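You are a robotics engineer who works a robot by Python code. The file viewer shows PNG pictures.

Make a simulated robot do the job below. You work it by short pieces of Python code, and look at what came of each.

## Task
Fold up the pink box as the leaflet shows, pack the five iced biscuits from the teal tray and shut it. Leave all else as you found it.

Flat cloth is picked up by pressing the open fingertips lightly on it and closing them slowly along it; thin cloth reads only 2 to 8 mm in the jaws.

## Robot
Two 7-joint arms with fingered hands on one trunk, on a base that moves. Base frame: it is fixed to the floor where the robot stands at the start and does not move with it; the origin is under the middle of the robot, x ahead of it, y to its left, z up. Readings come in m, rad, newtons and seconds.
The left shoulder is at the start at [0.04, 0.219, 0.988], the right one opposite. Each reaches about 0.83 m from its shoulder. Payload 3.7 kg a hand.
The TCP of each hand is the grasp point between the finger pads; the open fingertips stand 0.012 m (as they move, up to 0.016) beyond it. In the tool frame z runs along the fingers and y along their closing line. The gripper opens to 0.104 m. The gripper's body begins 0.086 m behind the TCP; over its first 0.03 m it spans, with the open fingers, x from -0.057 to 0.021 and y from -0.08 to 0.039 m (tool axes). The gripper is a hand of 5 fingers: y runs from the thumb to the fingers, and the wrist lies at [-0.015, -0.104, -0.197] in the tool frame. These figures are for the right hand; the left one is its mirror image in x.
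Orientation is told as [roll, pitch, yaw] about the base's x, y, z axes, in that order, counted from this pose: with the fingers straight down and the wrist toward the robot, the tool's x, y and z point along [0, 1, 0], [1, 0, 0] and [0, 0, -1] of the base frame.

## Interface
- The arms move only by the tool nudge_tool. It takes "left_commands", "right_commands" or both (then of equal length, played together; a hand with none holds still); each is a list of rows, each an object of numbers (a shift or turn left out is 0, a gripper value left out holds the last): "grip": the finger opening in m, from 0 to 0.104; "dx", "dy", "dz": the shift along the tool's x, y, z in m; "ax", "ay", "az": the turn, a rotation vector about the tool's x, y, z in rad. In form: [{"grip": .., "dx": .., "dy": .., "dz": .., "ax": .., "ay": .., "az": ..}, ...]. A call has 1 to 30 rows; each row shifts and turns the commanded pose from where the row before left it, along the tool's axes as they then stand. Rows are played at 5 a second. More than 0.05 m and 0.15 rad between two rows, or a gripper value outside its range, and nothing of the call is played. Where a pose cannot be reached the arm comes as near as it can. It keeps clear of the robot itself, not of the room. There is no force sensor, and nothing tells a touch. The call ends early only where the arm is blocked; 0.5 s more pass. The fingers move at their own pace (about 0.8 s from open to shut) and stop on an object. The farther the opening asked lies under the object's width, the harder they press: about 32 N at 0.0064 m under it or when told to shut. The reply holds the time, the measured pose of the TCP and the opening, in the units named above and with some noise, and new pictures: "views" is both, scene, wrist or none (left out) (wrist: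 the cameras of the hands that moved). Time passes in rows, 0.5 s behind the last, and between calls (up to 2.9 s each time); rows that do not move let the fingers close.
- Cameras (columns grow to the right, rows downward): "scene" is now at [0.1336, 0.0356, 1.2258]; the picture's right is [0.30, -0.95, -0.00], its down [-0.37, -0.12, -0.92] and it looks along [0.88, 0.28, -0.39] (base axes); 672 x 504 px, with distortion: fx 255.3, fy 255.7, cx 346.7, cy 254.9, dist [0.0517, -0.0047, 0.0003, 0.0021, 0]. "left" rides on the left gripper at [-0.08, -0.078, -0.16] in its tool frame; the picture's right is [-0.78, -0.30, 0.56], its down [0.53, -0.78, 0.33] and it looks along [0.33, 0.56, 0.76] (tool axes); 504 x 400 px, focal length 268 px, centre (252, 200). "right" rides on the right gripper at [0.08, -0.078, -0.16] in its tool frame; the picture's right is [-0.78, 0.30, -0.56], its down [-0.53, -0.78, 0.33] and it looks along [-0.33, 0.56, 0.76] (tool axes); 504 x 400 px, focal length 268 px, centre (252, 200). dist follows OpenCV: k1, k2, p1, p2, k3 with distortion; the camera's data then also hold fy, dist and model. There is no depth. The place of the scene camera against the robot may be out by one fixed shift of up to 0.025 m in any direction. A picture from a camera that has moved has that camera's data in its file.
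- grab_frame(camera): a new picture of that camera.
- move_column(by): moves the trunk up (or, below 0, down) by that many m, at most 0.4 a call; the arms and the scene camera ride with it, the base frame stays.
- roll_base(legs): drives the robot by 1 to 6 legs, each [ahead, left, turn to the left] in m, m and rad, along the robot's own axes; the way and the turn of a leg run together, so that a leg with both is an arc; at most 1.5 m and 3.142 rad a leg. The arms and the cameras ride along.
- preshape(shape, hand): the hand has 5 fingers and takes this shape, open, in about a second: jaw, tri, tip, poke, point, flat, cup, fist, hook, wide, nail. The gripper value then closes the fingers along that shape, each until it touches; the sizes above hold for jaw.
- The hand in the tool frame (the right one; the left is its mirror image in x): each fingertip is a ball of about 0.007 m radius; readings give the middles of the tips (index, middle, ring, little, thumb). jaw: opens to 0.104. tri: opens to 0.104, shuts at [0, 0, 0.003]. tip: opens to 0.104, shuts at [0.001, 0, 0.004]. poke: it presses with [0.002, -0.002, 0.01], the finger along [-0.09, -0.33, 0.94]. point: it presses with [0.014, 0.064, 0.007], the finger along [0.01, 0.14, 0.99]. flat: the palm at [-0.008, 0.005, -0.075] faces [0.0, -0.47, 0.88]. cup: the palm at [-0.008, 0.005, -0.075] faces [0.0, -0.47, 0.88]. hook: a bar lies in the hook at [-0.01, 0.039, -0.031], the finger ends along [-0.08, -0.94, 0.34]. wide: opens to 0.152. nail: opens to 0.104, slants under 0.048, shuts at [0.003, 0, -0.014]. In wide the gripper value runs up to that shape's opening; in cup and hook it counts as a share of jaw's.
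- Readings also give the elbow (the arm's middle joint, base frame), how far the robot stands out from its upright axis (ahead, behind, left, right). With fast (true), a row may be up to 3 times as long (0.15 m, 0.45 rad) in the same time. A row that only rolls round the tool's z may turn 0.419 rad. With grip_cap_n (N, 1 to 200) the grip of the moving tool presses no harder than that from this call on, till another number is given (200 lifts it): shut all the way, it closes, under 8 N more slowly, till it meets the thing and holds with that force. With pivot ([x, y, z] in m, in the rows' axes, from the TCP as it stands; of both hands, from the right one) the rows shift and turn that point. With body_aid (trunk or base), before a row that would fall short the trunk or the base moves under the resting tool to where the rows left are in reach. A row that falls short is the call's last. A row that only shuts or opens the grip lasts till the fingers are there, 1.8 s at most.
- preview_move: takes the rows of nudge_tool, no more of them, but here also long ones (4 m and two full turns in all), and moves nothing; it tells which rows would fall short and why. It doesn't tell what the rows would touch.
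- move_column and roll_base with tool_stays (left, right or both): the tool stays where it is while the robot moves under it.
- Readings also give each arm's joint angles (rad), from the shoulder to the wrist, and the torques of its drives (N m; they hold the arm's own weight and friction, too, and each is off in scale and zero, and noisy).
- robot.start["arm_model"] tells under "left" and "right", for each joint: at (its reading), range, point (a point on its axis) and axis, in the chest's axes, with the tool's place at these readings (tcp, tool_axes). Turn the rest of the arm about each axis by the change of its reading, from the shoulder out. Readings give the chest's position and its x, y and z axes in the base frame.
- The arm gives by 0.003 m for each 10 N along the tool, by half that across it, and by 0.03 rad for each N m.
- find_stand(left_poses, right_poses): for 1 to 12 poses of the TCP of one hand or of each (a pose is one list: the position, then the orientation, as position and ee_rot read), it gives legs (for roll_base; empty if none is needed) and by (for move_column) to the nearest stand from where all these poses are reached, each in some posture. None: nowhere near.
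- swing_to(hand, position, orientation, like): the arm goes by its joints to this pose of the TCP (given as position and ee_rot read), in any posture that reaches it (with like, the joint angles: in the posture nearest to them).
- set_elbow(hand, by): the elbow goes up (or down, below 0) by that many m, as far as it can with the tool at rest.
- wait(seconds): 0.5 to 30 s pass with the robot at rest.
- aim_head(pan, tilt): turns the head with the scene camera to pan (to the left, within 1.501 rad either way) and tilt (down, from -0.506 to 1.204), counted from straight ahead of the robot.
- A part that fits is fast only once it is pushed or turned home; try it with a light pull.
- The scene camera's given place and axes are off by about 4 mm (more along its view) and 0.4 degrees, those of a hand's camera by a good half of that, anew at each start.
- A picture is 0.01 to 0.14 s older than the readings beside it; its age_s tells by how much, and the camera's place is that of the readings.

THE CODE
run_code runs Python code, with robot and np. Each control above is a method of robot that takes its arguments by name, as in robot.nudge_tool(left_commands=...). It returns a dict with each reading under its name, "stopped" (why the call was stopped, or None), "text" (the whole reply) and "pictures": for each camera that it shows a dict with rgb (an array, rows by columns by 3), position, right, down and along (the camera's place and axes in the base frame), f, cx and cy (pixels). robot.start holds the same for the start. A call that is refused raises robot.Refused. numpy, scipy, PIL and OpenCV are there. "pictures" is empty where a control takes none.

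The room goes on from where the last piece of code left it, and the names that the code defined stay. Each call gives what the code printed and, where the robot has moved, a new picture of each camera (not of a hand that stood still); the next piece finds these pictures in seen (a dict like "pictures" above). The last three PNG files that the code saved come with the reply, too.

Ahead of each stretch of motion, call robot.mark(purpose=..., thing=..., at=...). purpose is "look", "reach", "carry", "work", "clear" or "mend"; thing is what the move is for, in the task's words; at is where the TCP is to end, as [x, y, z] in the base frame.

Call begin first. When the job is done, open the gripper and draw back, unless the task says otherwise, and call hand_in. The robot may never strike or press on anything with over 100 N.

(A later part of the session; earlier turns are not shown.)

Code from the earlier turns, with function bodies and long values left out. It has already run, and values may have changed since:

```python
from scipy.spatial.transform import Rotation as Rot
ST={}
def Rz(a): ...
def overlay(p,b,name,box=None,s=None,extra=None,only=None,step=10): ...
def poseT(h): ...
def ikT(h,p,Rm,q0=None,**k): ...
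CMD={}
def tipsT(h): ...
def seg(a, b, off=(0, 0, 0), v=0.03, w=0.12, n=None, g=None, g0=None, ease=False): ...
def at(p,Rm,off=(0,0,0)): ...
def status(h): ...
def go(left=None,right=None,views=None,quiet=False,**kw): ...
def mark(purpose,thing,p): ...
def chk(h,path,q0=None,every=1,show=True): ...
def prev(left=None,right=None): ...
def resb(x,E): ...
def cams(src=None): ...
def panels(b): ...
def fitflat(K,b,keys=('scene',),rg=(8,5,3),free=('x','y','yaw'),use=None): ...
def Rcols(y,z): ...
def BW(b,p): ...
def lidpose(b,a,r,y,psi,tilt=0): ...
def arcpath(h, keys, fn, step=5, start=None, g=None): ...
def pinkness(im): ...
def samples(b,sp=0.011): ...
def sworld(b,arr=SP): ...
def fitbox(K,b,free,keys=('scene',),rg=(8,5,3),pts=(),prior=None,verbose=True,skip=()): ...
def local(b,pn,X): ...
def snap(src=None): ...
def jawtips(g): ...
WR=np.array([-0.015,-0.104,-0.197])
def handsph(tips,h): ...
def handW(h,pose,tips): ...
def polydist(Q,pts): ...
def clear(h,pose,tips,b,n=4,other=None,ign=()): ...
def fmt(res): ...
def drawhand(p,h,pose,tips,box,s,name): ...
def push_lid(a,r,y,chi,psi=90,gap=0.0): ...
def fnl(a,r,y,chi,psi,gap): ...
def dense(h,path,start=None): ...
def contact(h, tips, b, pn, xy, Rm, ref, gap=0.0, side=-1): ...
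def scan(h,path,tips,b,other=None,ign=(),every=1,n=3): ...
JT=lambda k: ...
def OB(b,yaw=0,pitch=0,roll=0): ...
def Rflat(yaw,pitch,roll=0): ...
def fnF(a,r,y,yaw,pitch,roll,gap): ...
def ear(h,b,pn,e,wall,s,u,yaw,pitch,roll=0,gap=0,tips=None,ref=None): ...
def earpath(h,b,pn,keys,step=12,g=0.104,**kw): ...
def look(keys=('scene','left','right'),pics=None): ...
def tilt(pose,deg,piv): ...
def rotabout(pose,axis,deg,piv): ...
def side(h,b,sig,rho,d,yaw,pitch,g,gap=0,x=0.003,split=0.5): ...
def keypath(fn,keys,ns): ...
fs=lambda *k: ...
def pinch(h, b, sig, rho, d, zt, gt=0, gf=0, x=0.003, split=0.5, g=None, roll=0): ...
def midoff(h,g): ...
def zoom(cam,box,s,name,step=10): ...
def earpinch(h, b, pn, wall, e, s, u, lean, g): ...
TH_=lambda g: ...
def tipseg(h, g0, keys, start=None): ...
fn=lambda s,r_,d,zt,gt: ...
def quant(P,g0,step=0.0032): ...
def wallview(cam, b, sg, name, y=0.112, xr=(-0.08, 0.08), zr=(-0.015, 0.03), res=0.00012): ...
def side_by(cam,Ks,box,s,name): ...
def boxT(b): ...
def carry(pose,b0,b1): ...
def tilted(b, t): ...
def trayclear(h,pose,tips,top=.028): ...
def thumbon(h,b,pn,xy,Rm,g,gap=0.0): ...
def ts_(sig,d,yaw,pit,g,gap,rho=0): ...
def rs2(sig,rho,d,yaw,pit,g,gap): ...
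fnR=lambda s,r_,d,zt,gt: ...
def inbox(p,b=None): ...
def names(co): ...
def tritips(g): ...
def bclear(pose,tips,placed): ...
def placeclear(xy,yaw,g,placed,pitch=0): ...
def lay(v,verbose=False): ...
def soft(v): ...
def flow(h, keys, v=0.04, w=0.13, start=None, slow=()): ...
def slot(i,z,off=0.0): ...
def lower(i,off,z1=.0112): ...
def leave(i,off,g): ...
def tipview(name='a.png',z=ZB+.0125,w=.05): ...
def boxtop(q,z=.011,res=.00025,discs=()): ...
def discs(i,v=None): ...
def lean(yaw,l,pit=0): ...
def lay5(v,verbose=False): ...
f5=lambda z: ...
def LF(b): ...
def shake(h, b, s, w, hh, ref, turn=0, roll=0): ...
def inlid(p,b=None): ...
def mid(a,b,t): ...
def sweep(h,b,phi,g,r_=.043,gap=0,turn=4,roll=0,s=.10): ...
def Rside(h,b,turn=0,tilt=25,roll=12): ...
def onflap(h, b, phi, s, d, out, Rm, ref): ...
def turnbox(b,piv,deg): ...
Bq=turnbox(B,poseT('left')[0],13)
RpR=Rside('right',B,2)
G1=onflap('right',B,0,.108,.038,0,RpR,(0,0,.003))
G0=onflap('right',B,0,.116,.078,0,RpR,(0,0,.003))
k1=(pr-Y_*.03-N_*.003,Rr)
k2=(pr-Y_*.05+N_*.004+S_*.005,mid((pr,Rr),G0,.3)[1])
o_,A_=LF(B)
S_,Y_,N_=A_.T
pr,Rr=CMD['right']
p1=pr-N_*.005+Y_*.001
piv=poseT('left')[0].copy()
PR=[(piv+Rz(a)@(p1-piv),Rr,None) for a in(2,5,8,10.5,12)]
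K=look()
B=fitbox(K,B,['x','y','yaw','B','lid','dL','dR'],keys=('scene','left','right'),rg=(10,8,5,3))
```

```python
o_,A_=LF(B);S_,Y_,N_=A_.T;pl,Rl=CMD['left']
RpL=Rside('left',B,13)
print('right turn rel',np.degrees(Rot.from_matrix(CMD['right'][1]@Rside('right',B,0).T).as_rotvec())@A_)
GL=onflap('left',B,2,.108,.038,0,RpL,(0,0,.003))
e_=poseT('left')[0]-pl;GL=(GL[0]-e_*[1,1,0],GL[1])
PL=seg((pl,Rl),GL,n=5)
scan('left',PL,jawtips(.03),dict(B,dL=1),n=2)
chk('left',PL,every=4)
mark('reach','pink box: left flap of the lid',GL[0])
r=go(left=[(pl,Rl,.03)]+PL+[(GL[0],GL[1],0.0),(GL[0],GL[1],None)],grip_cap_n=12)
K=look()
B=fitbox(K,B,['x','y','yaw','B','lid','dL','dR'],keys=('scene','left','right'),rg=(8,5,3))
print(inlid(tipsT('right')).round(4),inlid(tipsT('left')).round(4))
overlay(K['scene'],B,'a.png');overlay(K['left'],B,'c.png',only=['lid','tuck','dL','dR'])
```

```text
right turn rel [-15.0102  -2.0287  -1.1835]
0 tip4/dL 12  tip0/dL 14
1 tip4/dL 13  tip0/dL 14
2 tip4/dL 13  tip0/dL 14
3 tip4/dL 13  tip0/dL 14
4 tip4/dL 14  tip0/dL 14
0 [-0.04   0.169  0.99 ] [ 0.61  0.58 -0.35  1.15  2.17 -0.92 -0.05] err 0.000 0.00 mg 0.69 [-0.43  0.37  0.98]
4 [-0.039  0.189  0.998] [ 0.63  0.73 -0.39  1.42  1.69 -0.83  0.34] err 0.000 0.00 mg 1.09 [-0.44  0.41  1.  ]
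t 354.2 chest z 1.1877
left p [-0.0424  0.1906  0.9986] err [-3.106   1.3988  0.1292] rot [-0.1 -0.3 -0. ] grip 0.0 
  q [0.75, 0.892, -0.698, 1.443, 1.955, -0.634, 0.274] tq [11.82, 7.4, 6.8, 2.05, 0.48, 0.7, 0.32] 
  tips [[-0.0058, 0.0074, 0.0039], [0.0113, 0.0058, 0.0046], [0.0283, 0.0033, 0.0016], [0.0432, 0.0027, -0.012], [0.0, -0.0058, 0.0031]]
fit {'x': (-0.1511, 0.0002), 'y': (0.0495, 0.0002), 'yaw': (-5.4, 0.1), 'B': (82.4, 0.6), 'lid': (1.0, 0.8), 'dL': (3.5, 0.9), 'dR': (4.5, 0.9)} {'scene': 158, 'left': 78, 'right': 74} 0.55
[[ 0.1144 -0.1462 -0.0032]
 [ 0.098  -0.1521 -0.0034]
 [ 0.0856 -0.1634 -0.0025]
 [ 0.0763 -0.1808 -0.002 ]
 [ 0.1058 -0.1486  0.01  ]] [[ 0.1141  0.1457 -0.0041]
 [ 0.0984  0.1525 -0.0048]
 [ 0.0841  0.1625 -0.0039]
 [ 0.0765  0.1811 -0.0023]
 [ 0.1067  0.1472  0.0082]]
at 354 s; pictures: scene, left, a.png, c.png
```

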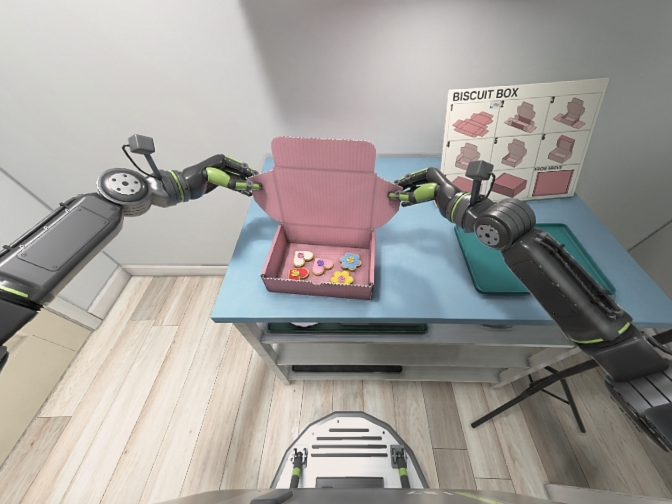

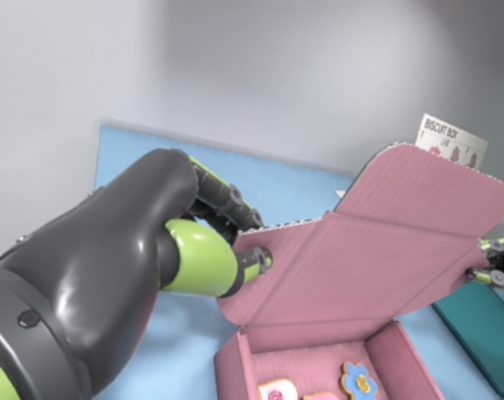

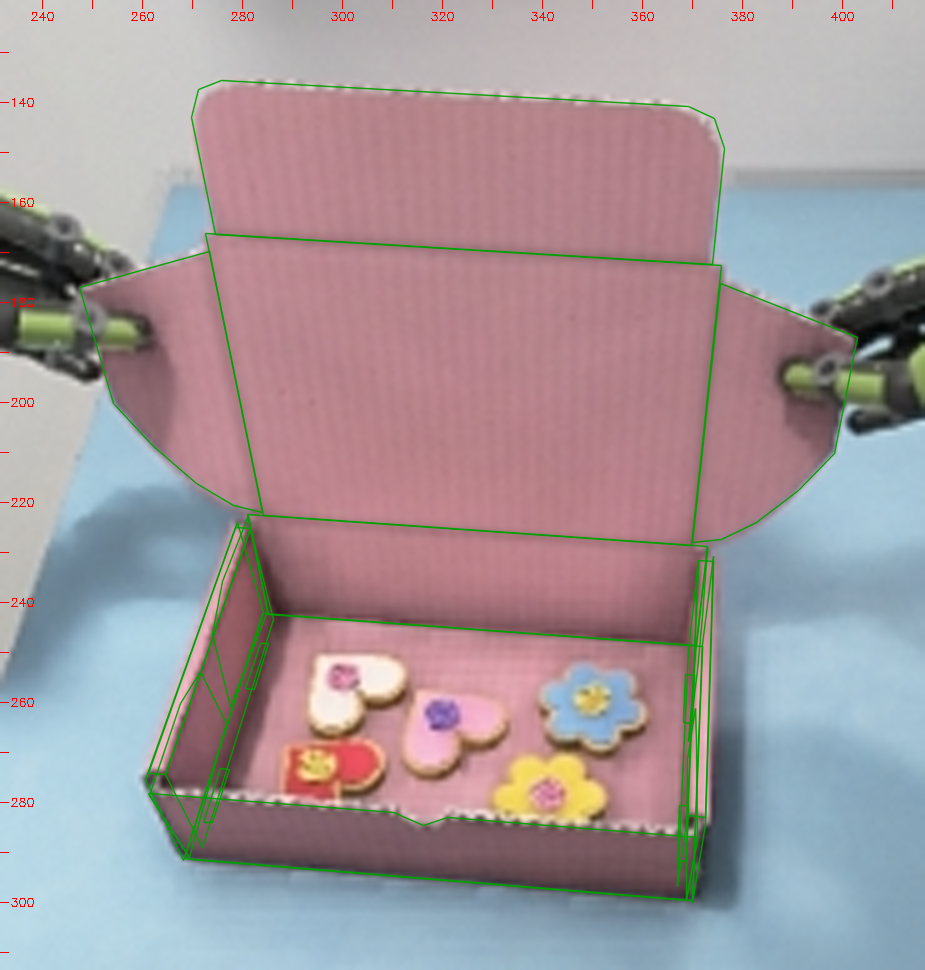

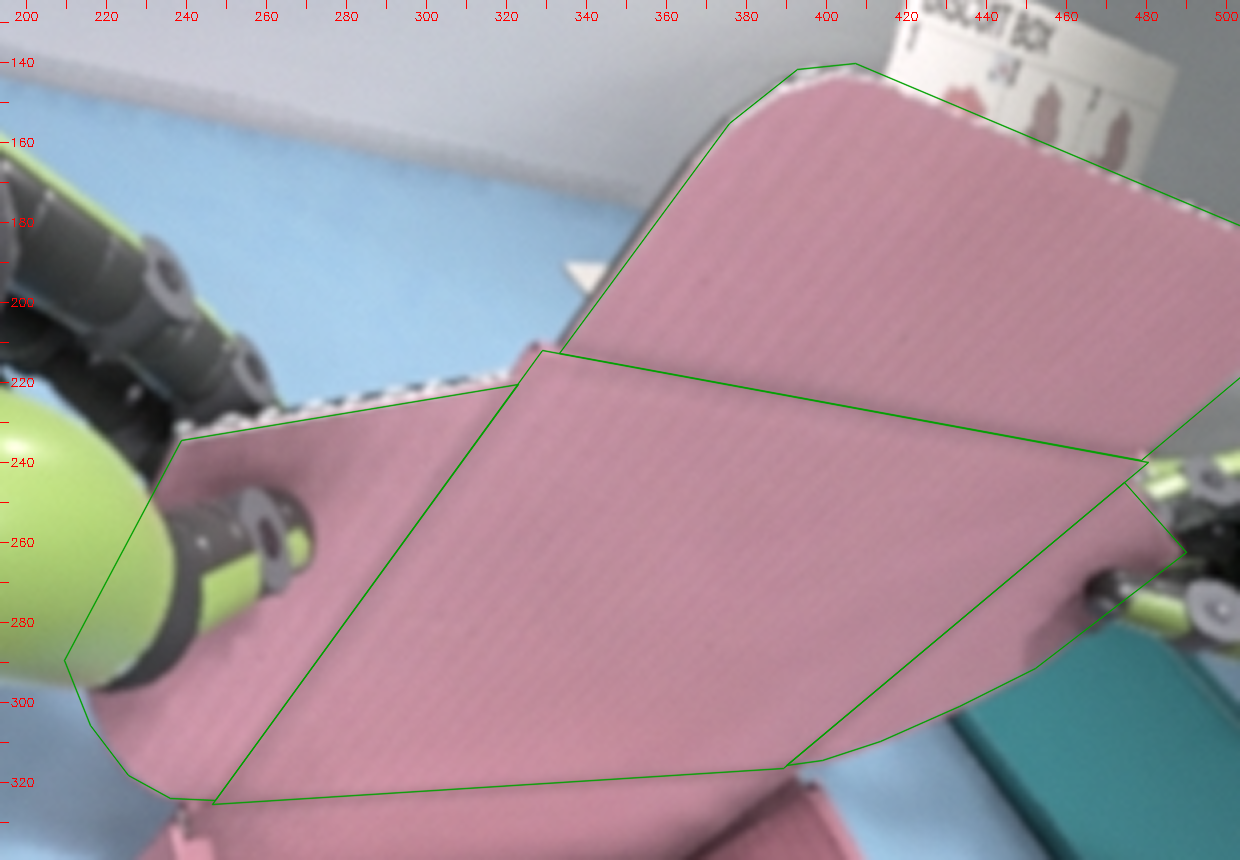

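```python
B0=dict(B,dL=0,dR=0)
OFF={h:CMD[h][0]-onflap(h,B0,4,.108,.038,0,Rside(h,B0,14),(0,0,.003))[0] for h in('left','right')};print(OFF)
def fp(h,ph,tn,g=None):
    p_,R_=onflap(h,B0,ph,.108,.038,0,Rside(h,B0,tn),(0,0,.003));return (p_+OFF[h],R_,g)
ks=[(7,20),(12,26),(20,31),(30,35),(40,38)]
PL=[fp('left',*k) for k in ks];PR=[fp('right',*k) for k in ks]
mark('work','pink box: fold both side flaps of the lid inward',PR[-1][0])
r=go(left=PL,right=PR,grip_cap_n=14)
K=look();B.update(dL=30,dR=30)
B=fitbox(K,B,['x','y','yaw','B','lid','dL','dR'],keys=('scene','left','right'),rg=(10,8,5,3))
print(inlid(tipsT('right')).round(4),inlid(tipsT('left')).round(4))
overlay(K['scene'],B,'a.png');overlay(K['left'],B,'b.png',only=['lid','tuck','dL','dR']);overlay(K['right'],B,'c.png',only=['lid','tuck','dL','dR'])
```

```text
{'left': array([ 0.0026, -0.0001, -0.0002]), 'right': array([ 0.002 , -0.0004, -0.    ])}
t 355.6 chest z 1.1876
left p [-0.0646  0.1864  1.002 ] err [-1.8429  4.2961  0.9081] rot [ 0.1 -0.5  0.4] grip 0.0 
  q [0.534, 0.967, -0.623, 1.932, 0.55, -0.585, 1.73] tq [10.09, 5.02, 4.59, 4.38, 0.33, 1.5, 0.43] 
  tips [[-0.0056, 0.0068, 0.004], [0.0106, 0.0052, 0.0031], [0.0266, 0.0038, 0.0], [0.0432, 0.0027, -0.012], [0.0005, -0.0053, 0.003]]
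right p [-0.0914 -0.1011  1.0011] err [-1.3871 -3.6276 -0.1359] rot [-0.2 -0.  -0.1] grip 0.0 
  q [0.356, 0.325, -0.469, 2.115, -0.033, -1.127, 1.66] tq [11.72, -1.91, 2.08, 5.87, 0.53, 1.65, -0.28] 
  tips [[0.0061, 0.006, 0.0031], [-0.011, 0.0033, 0.0045], [-0.0284, 0.0022, -0.0001], [-0.0428, 0.0019, -0.0125], [-0.0006, -0.0078, 0.002]]
fit {'x': (-0.1559, 0.0002), 'y': (0.0519, 0.0002), 'yaw': (-6.0, 0.1), 'B': (83.7, 0.7), 'lid': (-1.0, 0.9), 'dL': (29.2, 1.6), 'dR': (26.7, 1.4)} {'scene': 162, 'left': 37, 'right': 38} 0.61
[[ 0.115  -0.1436  0.0106]
 [ 0.0988 -0.149   0.0133]
 [ 0.0851 -0.1597  0.0181]
 [ 0.0774 -0.175   0.0263]
 [ 0.1068 -0.1402  0.0231]] [[0.1149 0.1416 0.0129]
 [0.1006 0.1487 0.0161]
 [0.0873 0.1573 0.0203]
 [0.0773 0.1727 0.0294]
 [0.1074 0.1384 0.0238]]
at 356 s; pictures: scene, right, left, a.png, b.png, c.png
```

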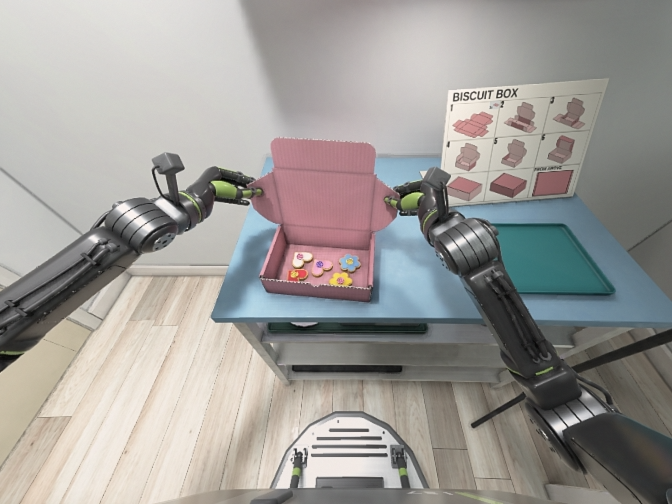

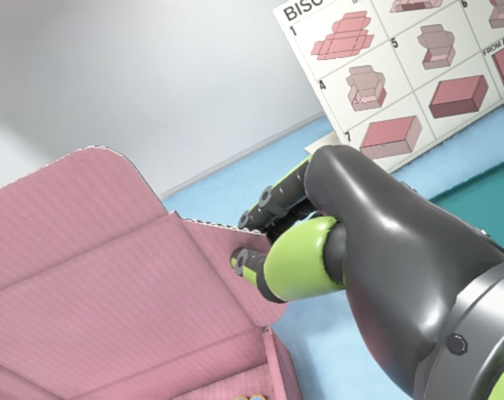

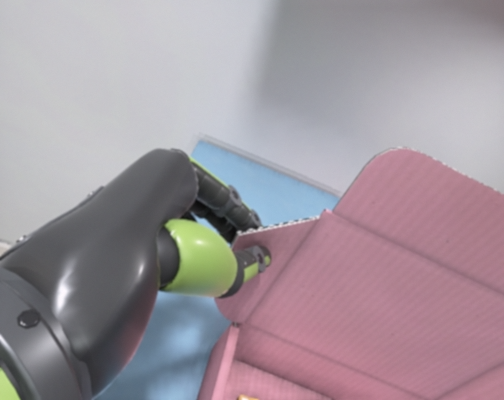

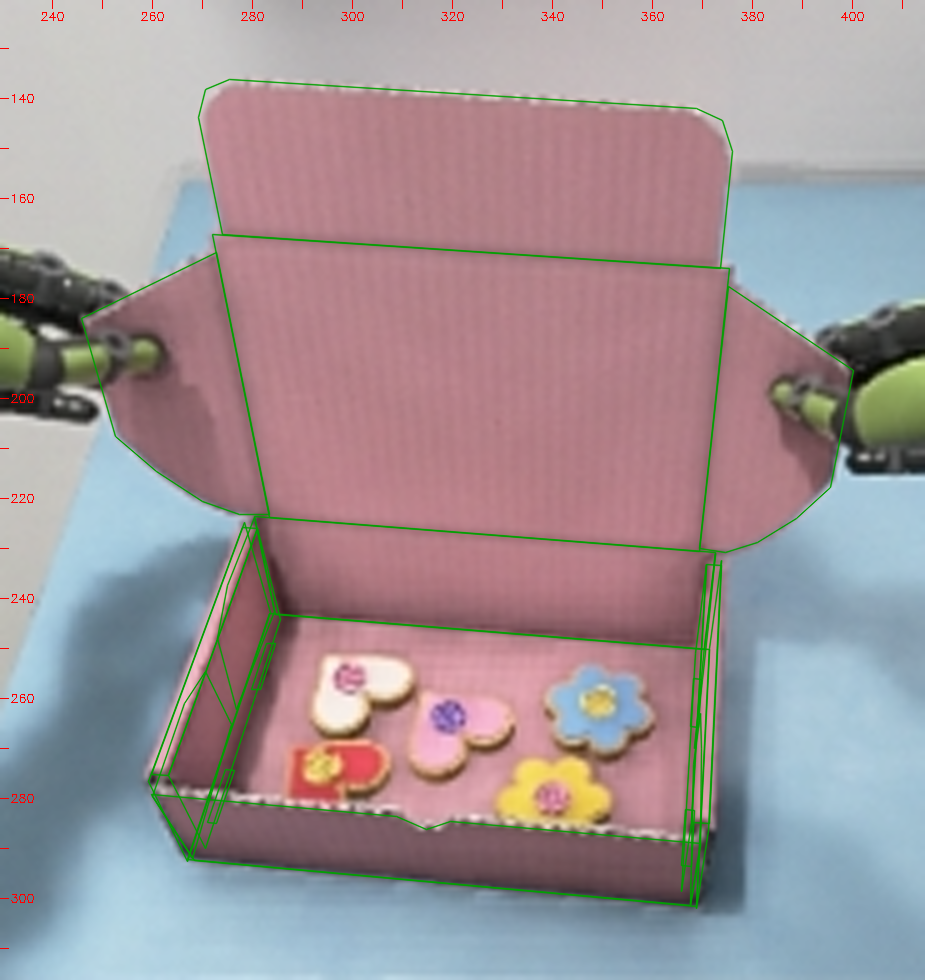

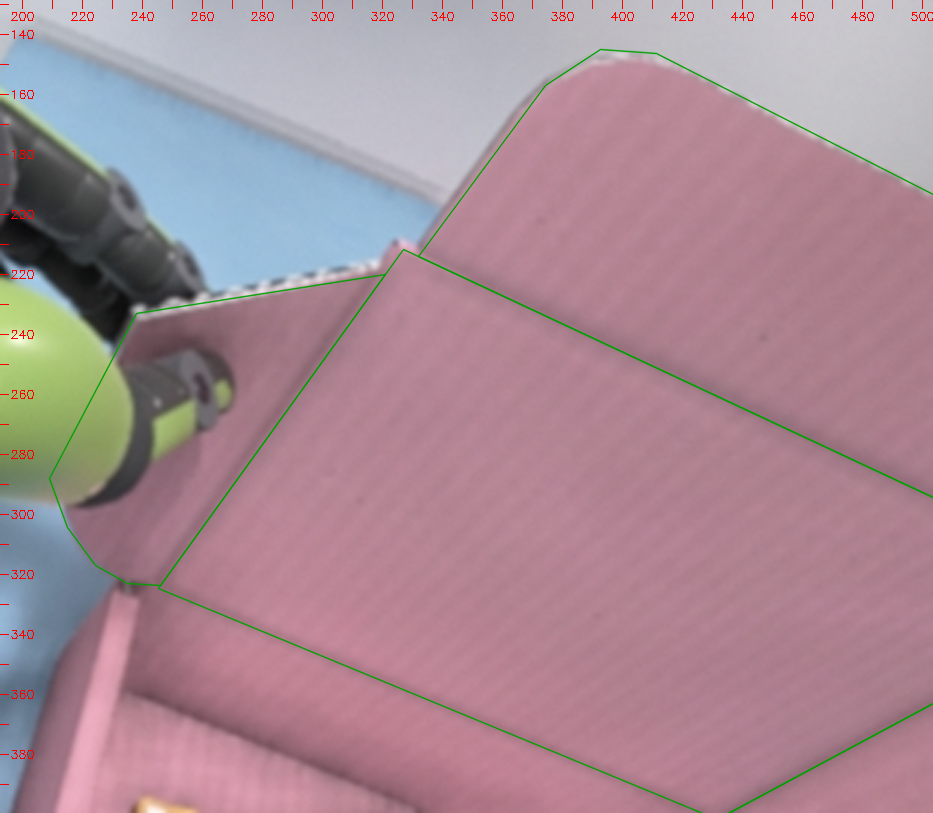

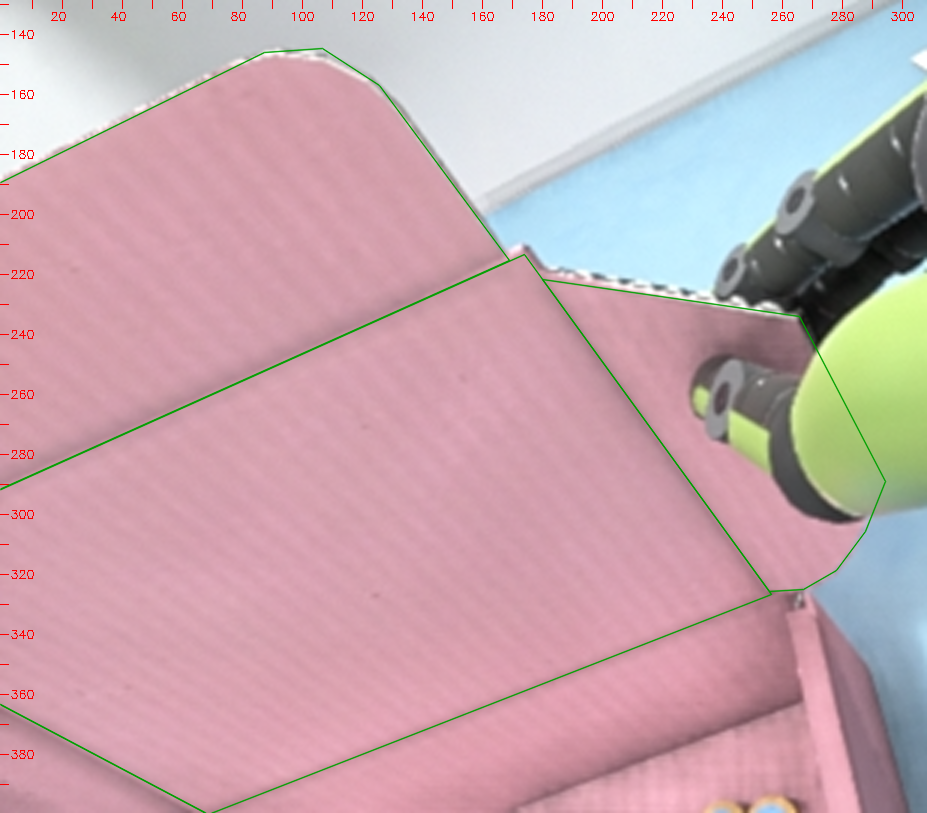

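```python
B0=dict(B,dL=0,dR=0)
OFF={'left':np.array([.002,-.001,0]),'right':np.array([.0015,.001,0])}
print([(CMD[h][0]-fp(h,38,38)[0]).round(4) for h in OFF])
ks=[(44,43),(53,48),(62,52),(72,55),(82,56)]
PL=[fp('left',*k) for k in ks];PR=[fp('right',*k) for k in ks]
for k,kl,kr in zip(ks,PL,PR):print(k,fmt(clear('right',kr,jawtips(0),dict(B0,dL=k[0],dR=k[0]),4,handW('left',kl,jawtips(0)),ign=[('tip.|f.','dR')])))
chk('right',PR,every=2);chk('left',PL,every=2)
mark('work','pink box: fold both side flaps of the lid inward',PR[-1][0])
r=go(left=PL,right=PR,grip_cap_n=8)
K=look();B.update(dL=70,dR=70)
B=fitbox(K,B,['x','y','yaw','B','lid','dL','dR'],keys=('scene','left','right'),rg=(10,8,5,3))
print(inlid(tipsT('right')).round(4),inlid(tipsT('left')).round(4))
overlay(K['scene'],B,'a.png');overlay(K['left'],B,'b.png',only=['lid','tuck','dL','dR']);overlay(K['right'],B,'c.png',only=['lid','tuck','dL','dR'])
```

```text
[array([ 0.0032, -0.0015, -0.0004]), array([ 0.006 , -0.0024, -0.0002])]
(44, 43) thumb/dR 4  tip0/lid 25  tip4/lid 30  tip1/lid 32
(53, 48) thumb/dR 4  tip0/lid 24  tip4/lid 30  tip1/lid 32
(62, 52) thumb/dR 3  tip0/lid 24  tip4/lid 31  tip1/lid 31
(72, 55) thumb/dR 2  tip0/lid 23  tip1/lid 30  f0/lid 32
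(82, 56) thumb/dR 0  tip0/lid 23  tip1/lid 28  f0/lid 30
0 [-0.099 -0.092  1.002] [ 0.34  0.23 -0.5   2.14 -0.2  -1.23  1.7 ] err 0.000 0.00 mg 0.38 [-0.48 -0.3   0.9 ]
2 [-0.105 -0.081  1.003] [ 0.33  0.1  -0.57  2.12 -0.47 -1.36  1.75] err 0.000 0.00 mg 0.39 [-0.48 -0.25  0.89]
4 [-0.108 -0.068  1.003] [ 0.34  0.02 -0.63  2.09 -0.6  -1.42  1.78] err 0.000 0.00 mg 0.42 [-0.48 -0.23  0.89]
0 [-0.069  0.181  1.002] [ 0.49  0.91 -0.56  1.99  0.44 -0.72  1.79] err 0.000 0.00 mg 0.52 [-0.49  0.45  1.02]
2 [-0.078  0.172  1.003] [ 0.41  0.75 -0.49  2.09  0.19 -0.98  1.87] err 0.000 0.00 mg 0.42 [-0.49  0.41  0.98]
4 [-0.083  0.16   1.003] [ 0.39  0.64 -0.46  2.14  0.07 -1.11  1.86] err 0.000 0.00 mg 0.38 [-0.48  0.38  0.95]
t 357.1 chest z 1.1872
left p [-0.0842  0.1661  1.004 ] err [-0.9846  6.1262  0.6385] rot [-0.1 -0.3  0.7] grip 0.0 
  q [0.429, 0.73, -0.552, 2.154, 0.047, -1.108, 1.984] tq [8.93, 2.97, 2.52, 5.6, 0.16, 2.04, 0.36] 
  tips [[-0.0058, 0.0104, 0.0049], [0.0108, 0.0048, 0.0043], [0.0268, 0.001, -0.0007], [0.0432, 0.0027, -0.012], [-0.0014, -0.006, 0.0025]]
right p [-0.1081 -0.073   1.0045] err [-0.1367 -4.5834  1.1385] rot [-0.1 -0.2 -1.2] grip 0.0 
  q [0.422, 0.131, -0.728, 2.096, -0.553, -1.515, 1.915] tq [11.68, -4.85, 1.22, 5.61, 0.55, 2.0, -0.48] 
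  tips [[0.0064, 0.0088, 0.005], [-0.0115, 0.0046, 0.0036], [-0.0268, 0.0012, -0.0008], [-0.0428, 0.0019, -0.0125], [0.0013, -0.0083, 0.0032]]
fit {'x': (-0.1559, 0.0002), 'y': (0.054, 0.0002), 'yaw': (-5.9, 0.1), 'B': (78.4, 1.0), 'lid': (6.3, 1.3), 'dL': (76.2, 0.8), 'dR': (76.3, 0.7)} {'scene': 137, 'left': 32, 'right': 34} 0.6
[[ 0.1171 -0.1232  0.0291]
 [ 0.1013 -0.1277  0.0374]
 [ 0.0893 -0.1333  0.0468]
 [ 0.0805 -0.146   0.0594]
 [ 0.1106 -0.1128  0.0422]] [[0.1164 0.1221 0.0293]
 [0.1011 0.1247 0.0375]
 [0.0885 0.1307 0.0476]
 [0.0794 0.1442 0.0592]
 [0.1108 0.1125 0.0423]]
at 357 s; pictures: scene, right, left, a.png, b.png, c.png
```

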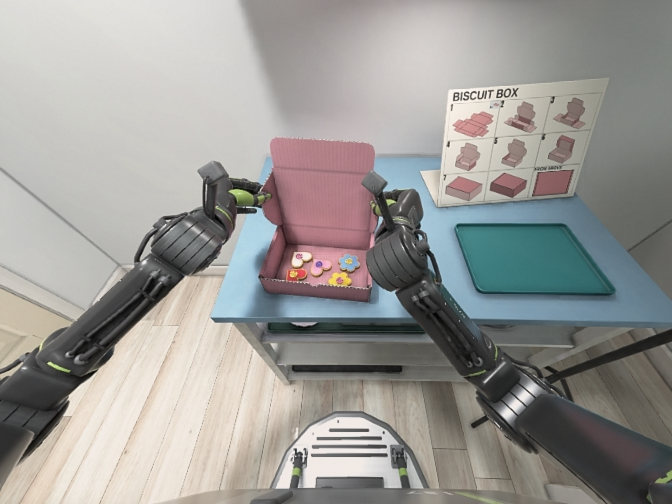

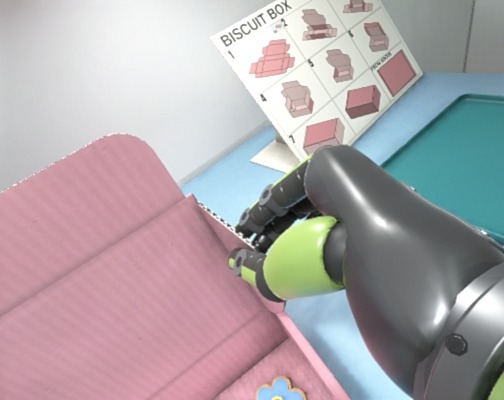

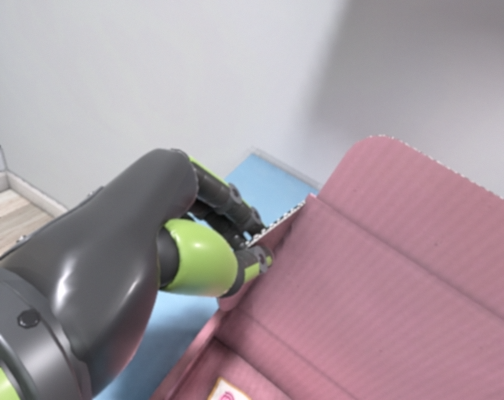

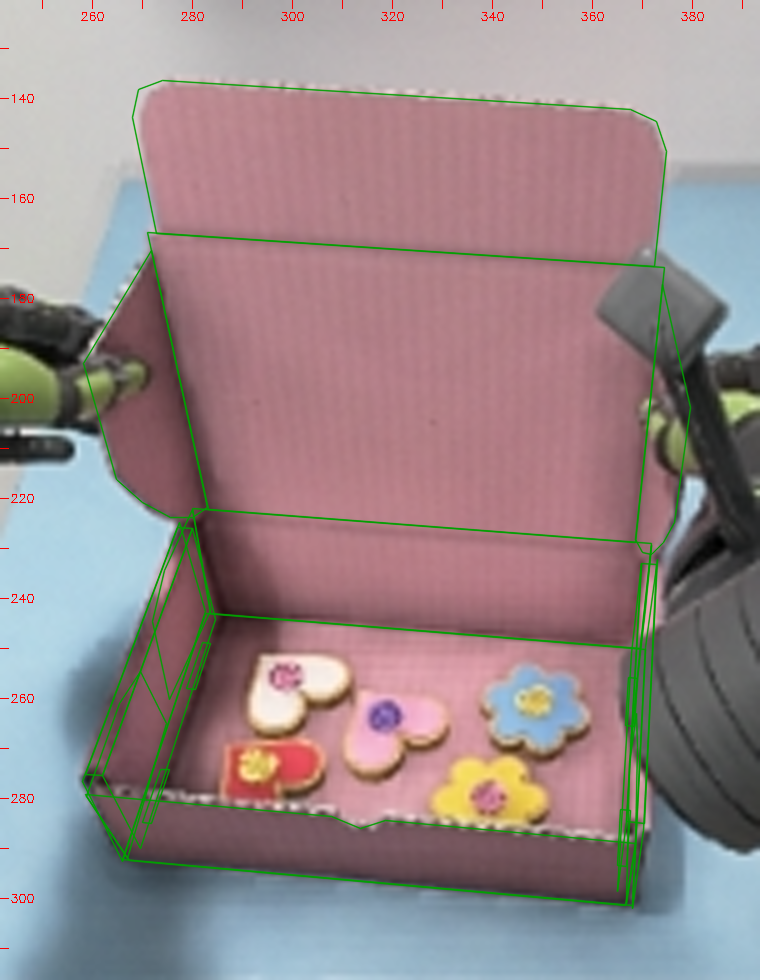

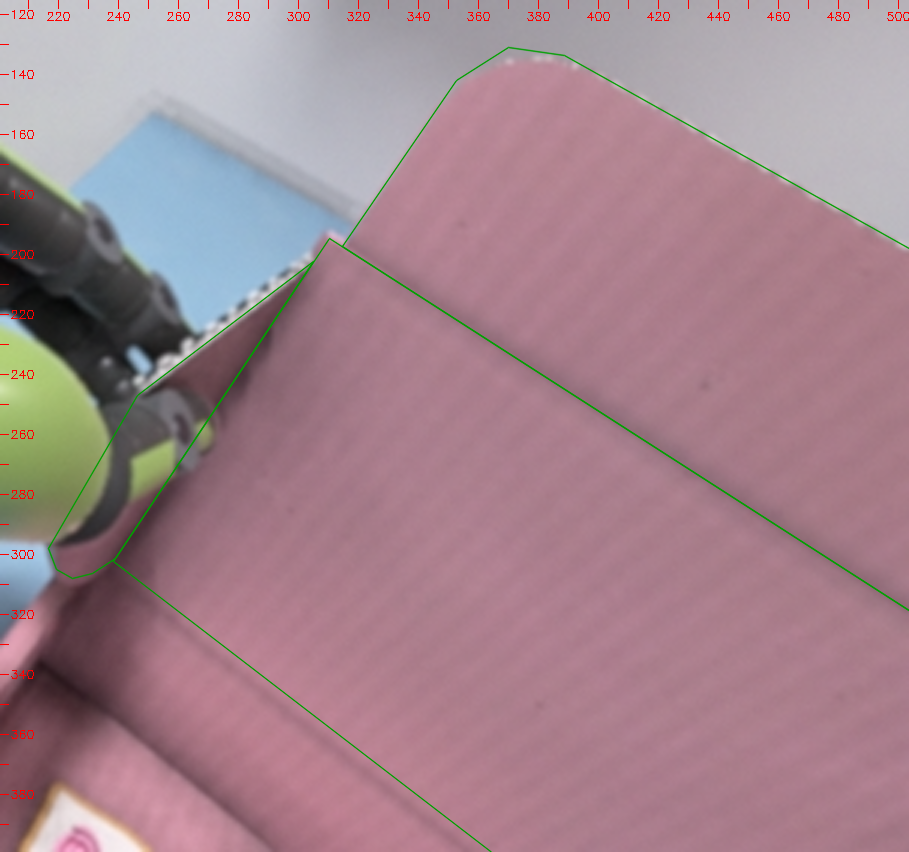

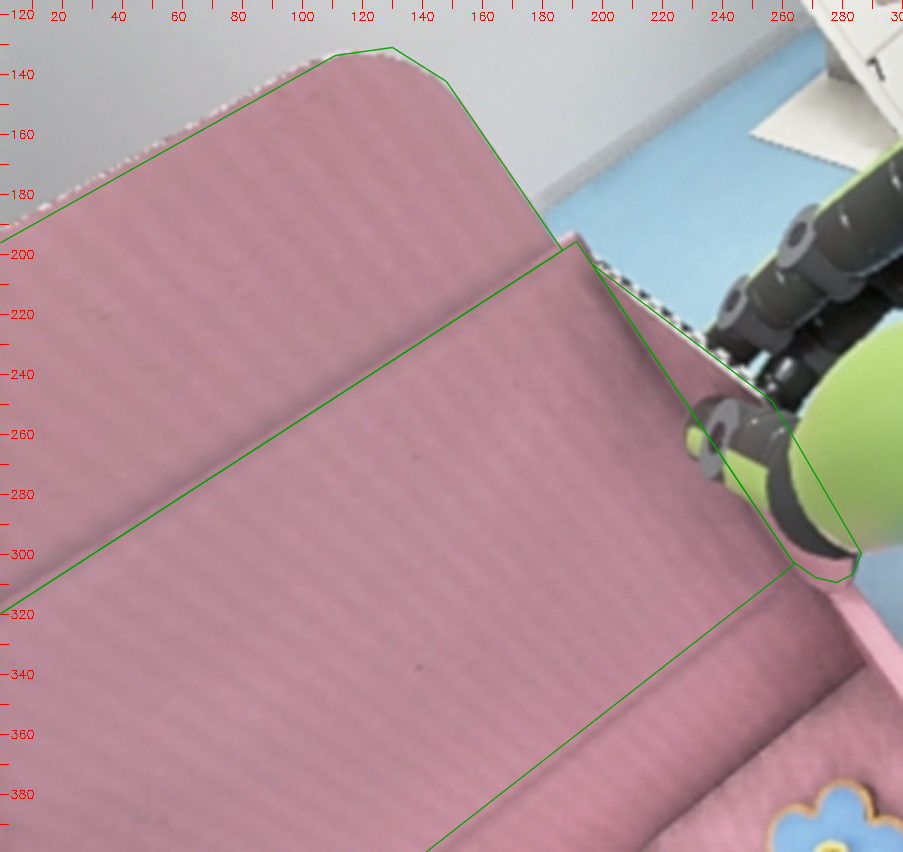

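```python
r=go(left=[(*CMD['left'],.014)],right=[(*CMD['right'],.014)],grip_cap_n=14)
K=look()
B=fitbox(K,B,['x','y','yaw','F','B','lid','dL','dR'],keys=('scene','left','right'),rg=(8,5,3))
print(inlid(tipsT('right')).round(4),inlid(tipsT('left')).round(4))
overlay(K['scene'],B,'a.png');overlay(K['left'],B,'b.png',only=['lid','tuck','dL','dR','sL','B']);overlay(K['right'],B,'c.png',only=['lid','tuck','dL','dR','sR','B'])
```

```text
t 358.4 chest z 1.1872
left p [-0.0858  0.1633  1.0035] err [-2.6023  3.3328  0.1385] rot [-0.2 -0.2  0.2] grip 0.0159 
  q [0.431, 0.726, -0.552, 2.152, 0.058, -1.105, 1.977] tq [9.14, 5.34, 4.25, 4.02, -0.43, 1.27, 0.35] 
  tips [[-0.0058, 0.0178, 0.0044], [0.0109, 0.0146, 0.0047], [0.0271, 0.0145, -0.0001], [0.0418, 0.0168, -0.0117], [-0.0006, -0.0153, 0.0032]]
right p [-0.1088 -0.068   1.0048] err [-0.8532  0.4353  1.4385] rot [-0.1 -0.1 -0.3] grip 0.0182 
  q [0.426, 0.131, -0.73, 2.094, -0.543, -1.51, 1.909] tq [11.37, -2.47, 3.03, 5.99, -0.41, 1.45, -0.38] 
  tips [[0.006, 0.0176, 0.0031], [-0.0105, 0.0152, 0.0041], [-0.0267, 0.0136, 0.0003], [-0.043, 0.0168, -0.0118], [0.0002, -0.0148, 0.0025]]
fit {'x': (-0.1523, 0.0003), 'y': (0.0537, 0.0002), 'yaw': (-5.9, 0.1), 'F': (83.9, 0.9), 'B': (79.9, 1.2), 'lid': (3.4, 1.6), 'dL': (72.2, 0.7), 'dR': (75.8, 0.8)} {'scene': 128, 'left': 26, 'right': 34} 0.51
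[[ 0.118  -0.1261  0.0312]
 [ 0.1026 -0.1304  0.0359]
 [ 0.0896 -0.1376  0.0435]
 [ 0.081  -0.1527  0.0545]
 [ 0.1072 -0.1039  0.053 ]] [[0.1159 0.1249 0.0309]
 [0.1004 0.1289 0.0365]
 [0.0881 0.1378 0.044 ]
 [0.0804 0.1513 0.0546]
 [0.1058 0.1023 0.0535]]
at 359 s; pictures: scene, right, left, a.png, b.png, c.png
```

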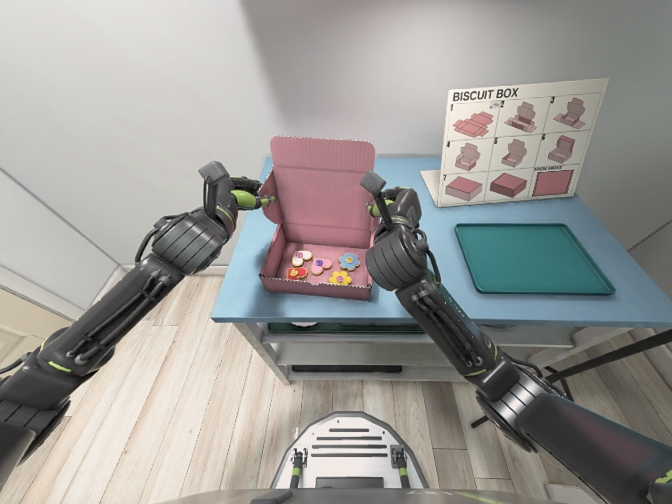

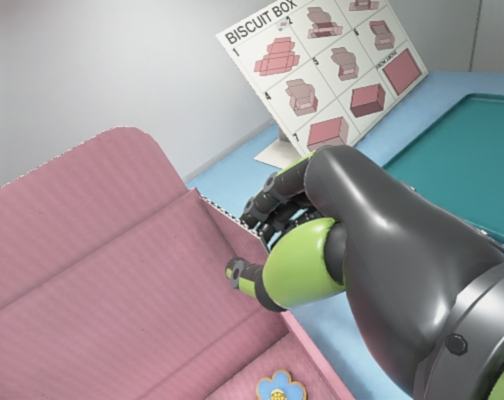

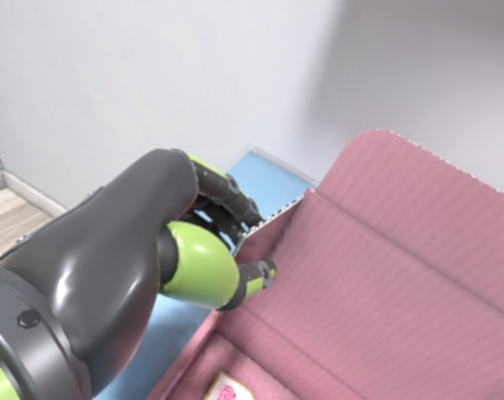

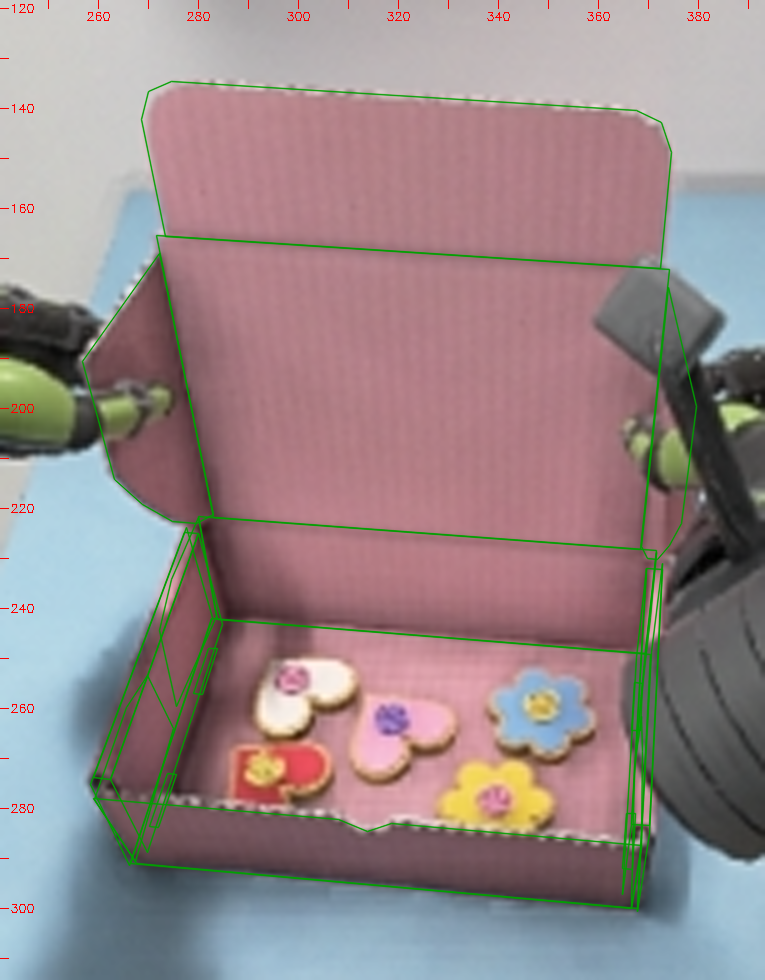

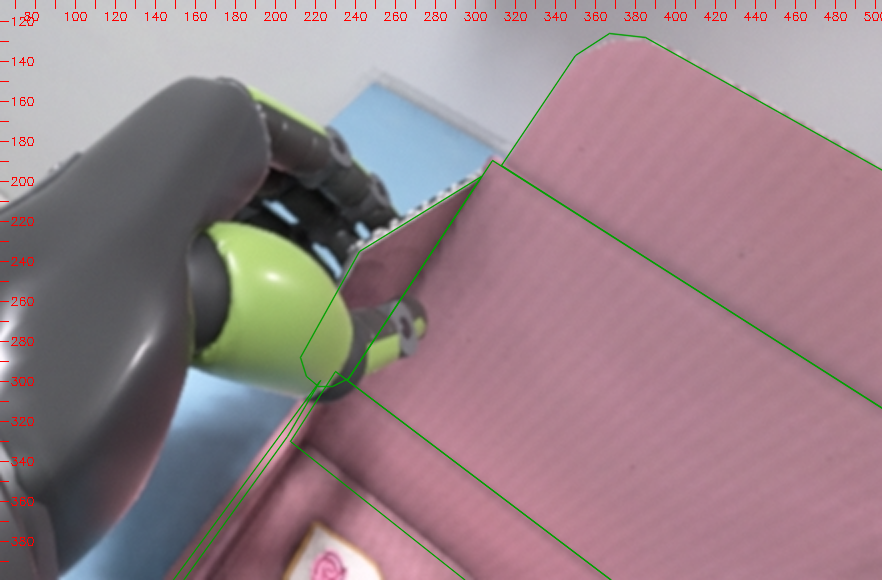

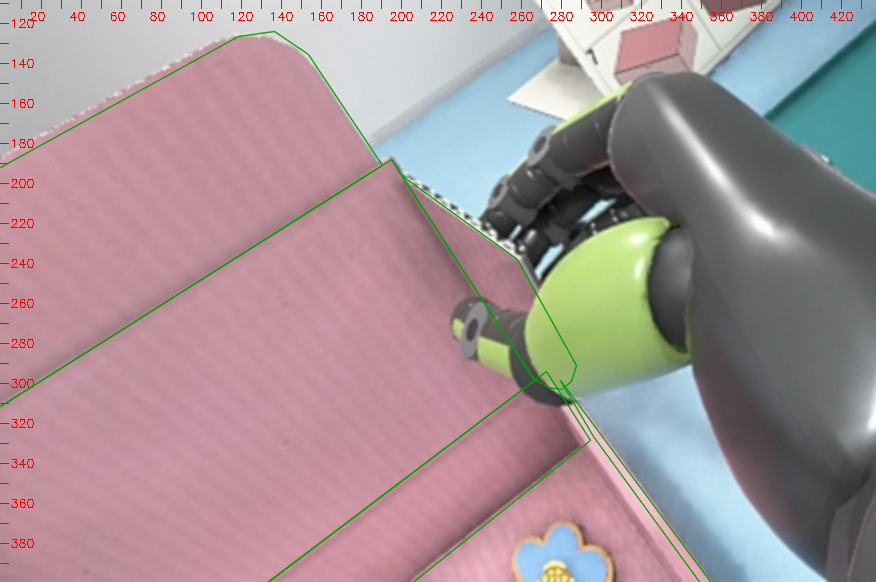

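```python
B0=dict(B,dL=0,dR=0)
ERR={h:poseT(h)[0]-CMD[h][0] for h in('left','right')}
Rfix={h:(lambda tn,h=h:Rside(h,B0,tn)) for h in('left','right')}
def ixp(h,ph,Bw,al,tn,g,d=.0335,s=.117,out=.0075):
    bb=dict(B0,B=Bw,lid=180-Bw-al);p_,R_=onflap(h,bb,ph,s,d,out,Rfix[h](tn),jawtips(g)[0]+[0,.002*(g<.02),0]);bb.update(dL=ph,dR=ph)
    return (p_-ERR[h]*.7,R_,g),bb
al0=180-B['B']-B['lid'];print(al0,[(ixp(h,74,B['B'],al0,56,.014)[0][0]-CMD[h][0]).round(4) for h in ERR])
KS=[(80,80,al0-.5,54,.020),(87,80.5,al0-2,51,.026),(93,81,al0-5,48,.032),(97,82,al0-10,45,.038),(97,83,80,44,.038),(97,84,73,44,.038),(97,84.5,66,44,.038),(97,85,59,44,.038),(97,85.5,52,44,.038),(97,86,45,44,.038),(97,86,38,44,.038)]
PLa=[ixp('left',*k)[0] for k in KS];PRa=[ixp('right',*k)[0] for k in KS];BS=[ixp('right',*k)[1] for k in KS]
for k,kl,kr,bb in zip(KS,PLa,PRa,BS):print(k[0],round(k[2]),fmt(clear('right',kr,jawtips(k[4]),bb,5,handW('left',kl,jawtips(k[4])),ign=[('tip0|f0','dR')])))
chk('right',PRa,every=2);chk('left',PLa,every=2)
```

```text
96.74469741615547 [array([0.0025, 0.0025, 0.0006]), array([ 0.0018, -0.0012, -0.0004])]
80 96 tip1/dR 6  thumb/dR 11  tip4/dR 11  tip2/dR 14  f1/dR 16
87 95 tip1/dR 6  tip4/dR 12  thumb/dR 12  tip2/dR 16  f1/dR 17
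93 92 tip1/dR 7  tip4/dR 13  thumb/dR 16  tip2/dR 17  f1/dR 18
97 87 tip1/dR 7  tip4/dR 17  tip2/dR 18  f1/dR 18  thumb/dR 20
97 80 tip1/dR 7  tip4/dR 18  f1/dR 18  tip2/dR 18  thumb/dR 20
97 73 tip1/dR 7  tip4/dR 18  f1/dR 18  tip2/dR 19  thumb/dR 20
97 66 tip1/dR 8  tip4/dR 17  f1/dR 19  tip2/dR 19  thumb/dR 20
97 59 tip1/dR 8  tip4/dR 18  f1/dR 19  tip2/dR 19  thumb/dR 21
97 52 tip1/dR 8  tip4/dR 18  f1/dR 19  tip2/dR 20  thumb/dR 23
97 45 tip1/dR 8  f1/dR 19  tip4/dR 20  tip2/dR 20  tip2/rR 23
97 38 tip1/dR 8  tip2/rR 11  tip2/sR 11  tip2/eFR 14  tip2/iR 17
0 [-0.109 -0.066  1.003] [ 0.39  0.12 -0.7   2.1  -0.52 -1.44  1.87] err 0.000 0.00 mg 0.41 [-0.46 -0.26  0.9 ]
2 [-0.126 -0.054  1.001] [ 0.33  0.13 -0.67  2.16 -0.46 -1.37  1.8 ] err 0.000 0.00 mg 0.35 [-0.48 -0.27  0.89]
4 [-0.155 -0.048  0.992] [ 0.24  0.16 -0.67  2.24 -0.44 -1.32  1.77] err 0.000 0.00 mg 0.27 [-0.51 -0.27  0.89]
6 [-0.181 -0.045  0.976] [ 0.13  0.16 -0.7   2.29 -0.52 -1.28  1.78] err 0.000 0.00 mg 0.22 [-0.54 -0.27  0.88]
8 [-0.202 -0.043  0.955] [ 0.02  0.16 -0.72  2.3  -0.61 -1.21  1.81] err 0.000 0.00 mg 0.21 [-0.58 -0.27  0.87]
10 [-0.217 -0.042  0.929] [-0.08  0.17 -0.73  2.28 -0.69 -1.12  1.86] err 0.000 0.00 mg 0.24 [-0.61 -0.28  0.87]
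0 [-0.085  0.159  1.004] [ 0.42  0.72 -0.52  2.14  0.09 -1.06  1.93] err 0.000 0.00 mg 0.38 [-0.48  0.4   0.97]
2 [-0.103  0.151  1.002] [ 0.35  0.76 -0.47  2.17  0.2  -0.96  1.85] err 0.000 0.00 mg 0.34 [-0.5   0.41  0.97]
4 [-0.133  0.151  0.993] [ 0.23  0.81 -0.4   2.24  0.25 -0.88  1.81] err 0.000 0.00 mg 0.28 [-0.53  0.43  0.97]
6 [-0.159  0.154  0.977] [ 0.07  0.8  -0.33  2.3   0.2  -0.84  1.8 ] err 0.000 0.00 mg 0.22 [-0.56  0.43  0.96]
8 [-0.18   0.156  0.956] [-0.07  0.77 -0.27  2.32  0.14 -0.78  1.77] err 0.000 0.00 mg 0.19 [-0.6   0.42  0.96]
10 [-0.195  0.158  0.93 ] [-0.19  0.72 -0.23  2.31  0.09 -0.7   1.74] err 0.000 0.00 mg 0.21 [-0.62  0.41  0.95]
at 359 s; pictures: none, as the robot has not moved
```

```python
def dedupe(P,g0):
    o=[]
    for p_,R_,g_ in P:
        o.append((p_,R_,None if abs(g_-g0)<1e-6 else g_));g0=g_
    return o
PL=dedupe(PLa,.014);PR=dedupe(PRa,.014)
prev(PL,PR)
mark('work','pink box: bring the lid down with its side flaps folded in',PR[7][0])
r=go(left=PL[:8],right=PR[:8],grip_cap_n=20)
K=look();B.update(dL=97,dR=97,B=85,lid=36)
B=fitbox(K,B,['x','y','yaw','F','B','lid','dL','dR'],keys=('scene','left','right'),rg=(10,8,5,3))
print(inlid(tipsT('right')).round(4),inlid(tipsT('left')).round(4))
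overlay(K['scene'],B,'a.png');overlay(K['left'],B,'b.png',only=['lid','tuck','dL','dR','sL','rL','B']);overlay(K['right'],B,'c.png',only=['lid','tuck','dL','dR','sR','rR','B'])
```

```text
every row is in reach
left fingertips at the last pose, as now bent (base frame): [[0.557, 0.237, 0.934], [0.551, 0.242, 0.919], [0.544, 0.251, 0.907], [0.533, 0.266, 0.9], [0.534, 0.217, 0.927]]
right fingertips at the last pose, as now bent (base frame): [[0.585, 0.03, 0.934], [0.581, 0.022, 0.919], [0.577, 0.011, 0.907], [0.571, -0.007, 0.899], [0.558, 0.041, 0.926]]
t 361.0 chest z 1.1893
left p [-0.1737  0.1572  0.9684] err [-3.2697  1.8542  1.1808] rot [-0.  -0.3  0.2] grip 0.0373 
  q [0.084, 0.955, -0.459, 2.321, 0.044, -0.791, 2.058] tq [6.12, 8.59, 4.2, 3.42, -0.41, 0.86, 0.3] 
  tips [[-0.006, 0.0245, 0.004], [0.0112, 0.0255, 0.0045], [0.0282, 0.0271, 0.0006], [0.0421, 0.029, -0.0121], [-0.0001, -0.0262, 0.0031]]
right p [-0.1927 -0.0428  0.9671] err [-0.2639  1.4975  0.7908] rot [ 0.1 -0.1 -0.3] grip 0.0378 
  q [0.239, 0.314, -0.883, 2.299, -0.543, -1.384, 2.009] tq [7.87, -0.89, 3.59, 5.33, -0.39, 1.0, -0.46] 
  tips [[0.0065, 0.0226, 0.0046], [-0.0111, 0.0258, 0.0046], [-0.0268, 0.0277, 0.0004], [-0.0413, 0.0278, -0.0118], [-0.0001, -0.027, 0.003]]
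fit {'x': (-0.1633, 0.0002), 'y': (0.0572, 0.0002), 'yaw': (-6.9, 0.1), 'F': (84.8, 1.2), 'B': (73.2, 1.4), 'lid': (34.2, 1.9), 'dL': (95.7, 1.1), 'dR': (94.3, 2.1)} {'scene': 142, 'left': 53, 'right': 56} 0.58
[[ 0.1084 -0.1106  0.0617]
 [ 0.0947 -0.1203  0.0677]
 [ 0.0852 -0.1312  0.0754]
 [ 0.082  -0.1458  0.0871]
 [ 0.1115 -0.0845  0.1043]] [[0.1112 0.1083 0.0656]
 [0.0978 0.1162 0.0731]
 [0.0873 0.1271 0.0819]
 [0.0848 0.1425 0.0926]
 [0.114  0.0794 0.1076]]
at 361 s; pictures: scene, right, left, a.png, b.png, c.png
```

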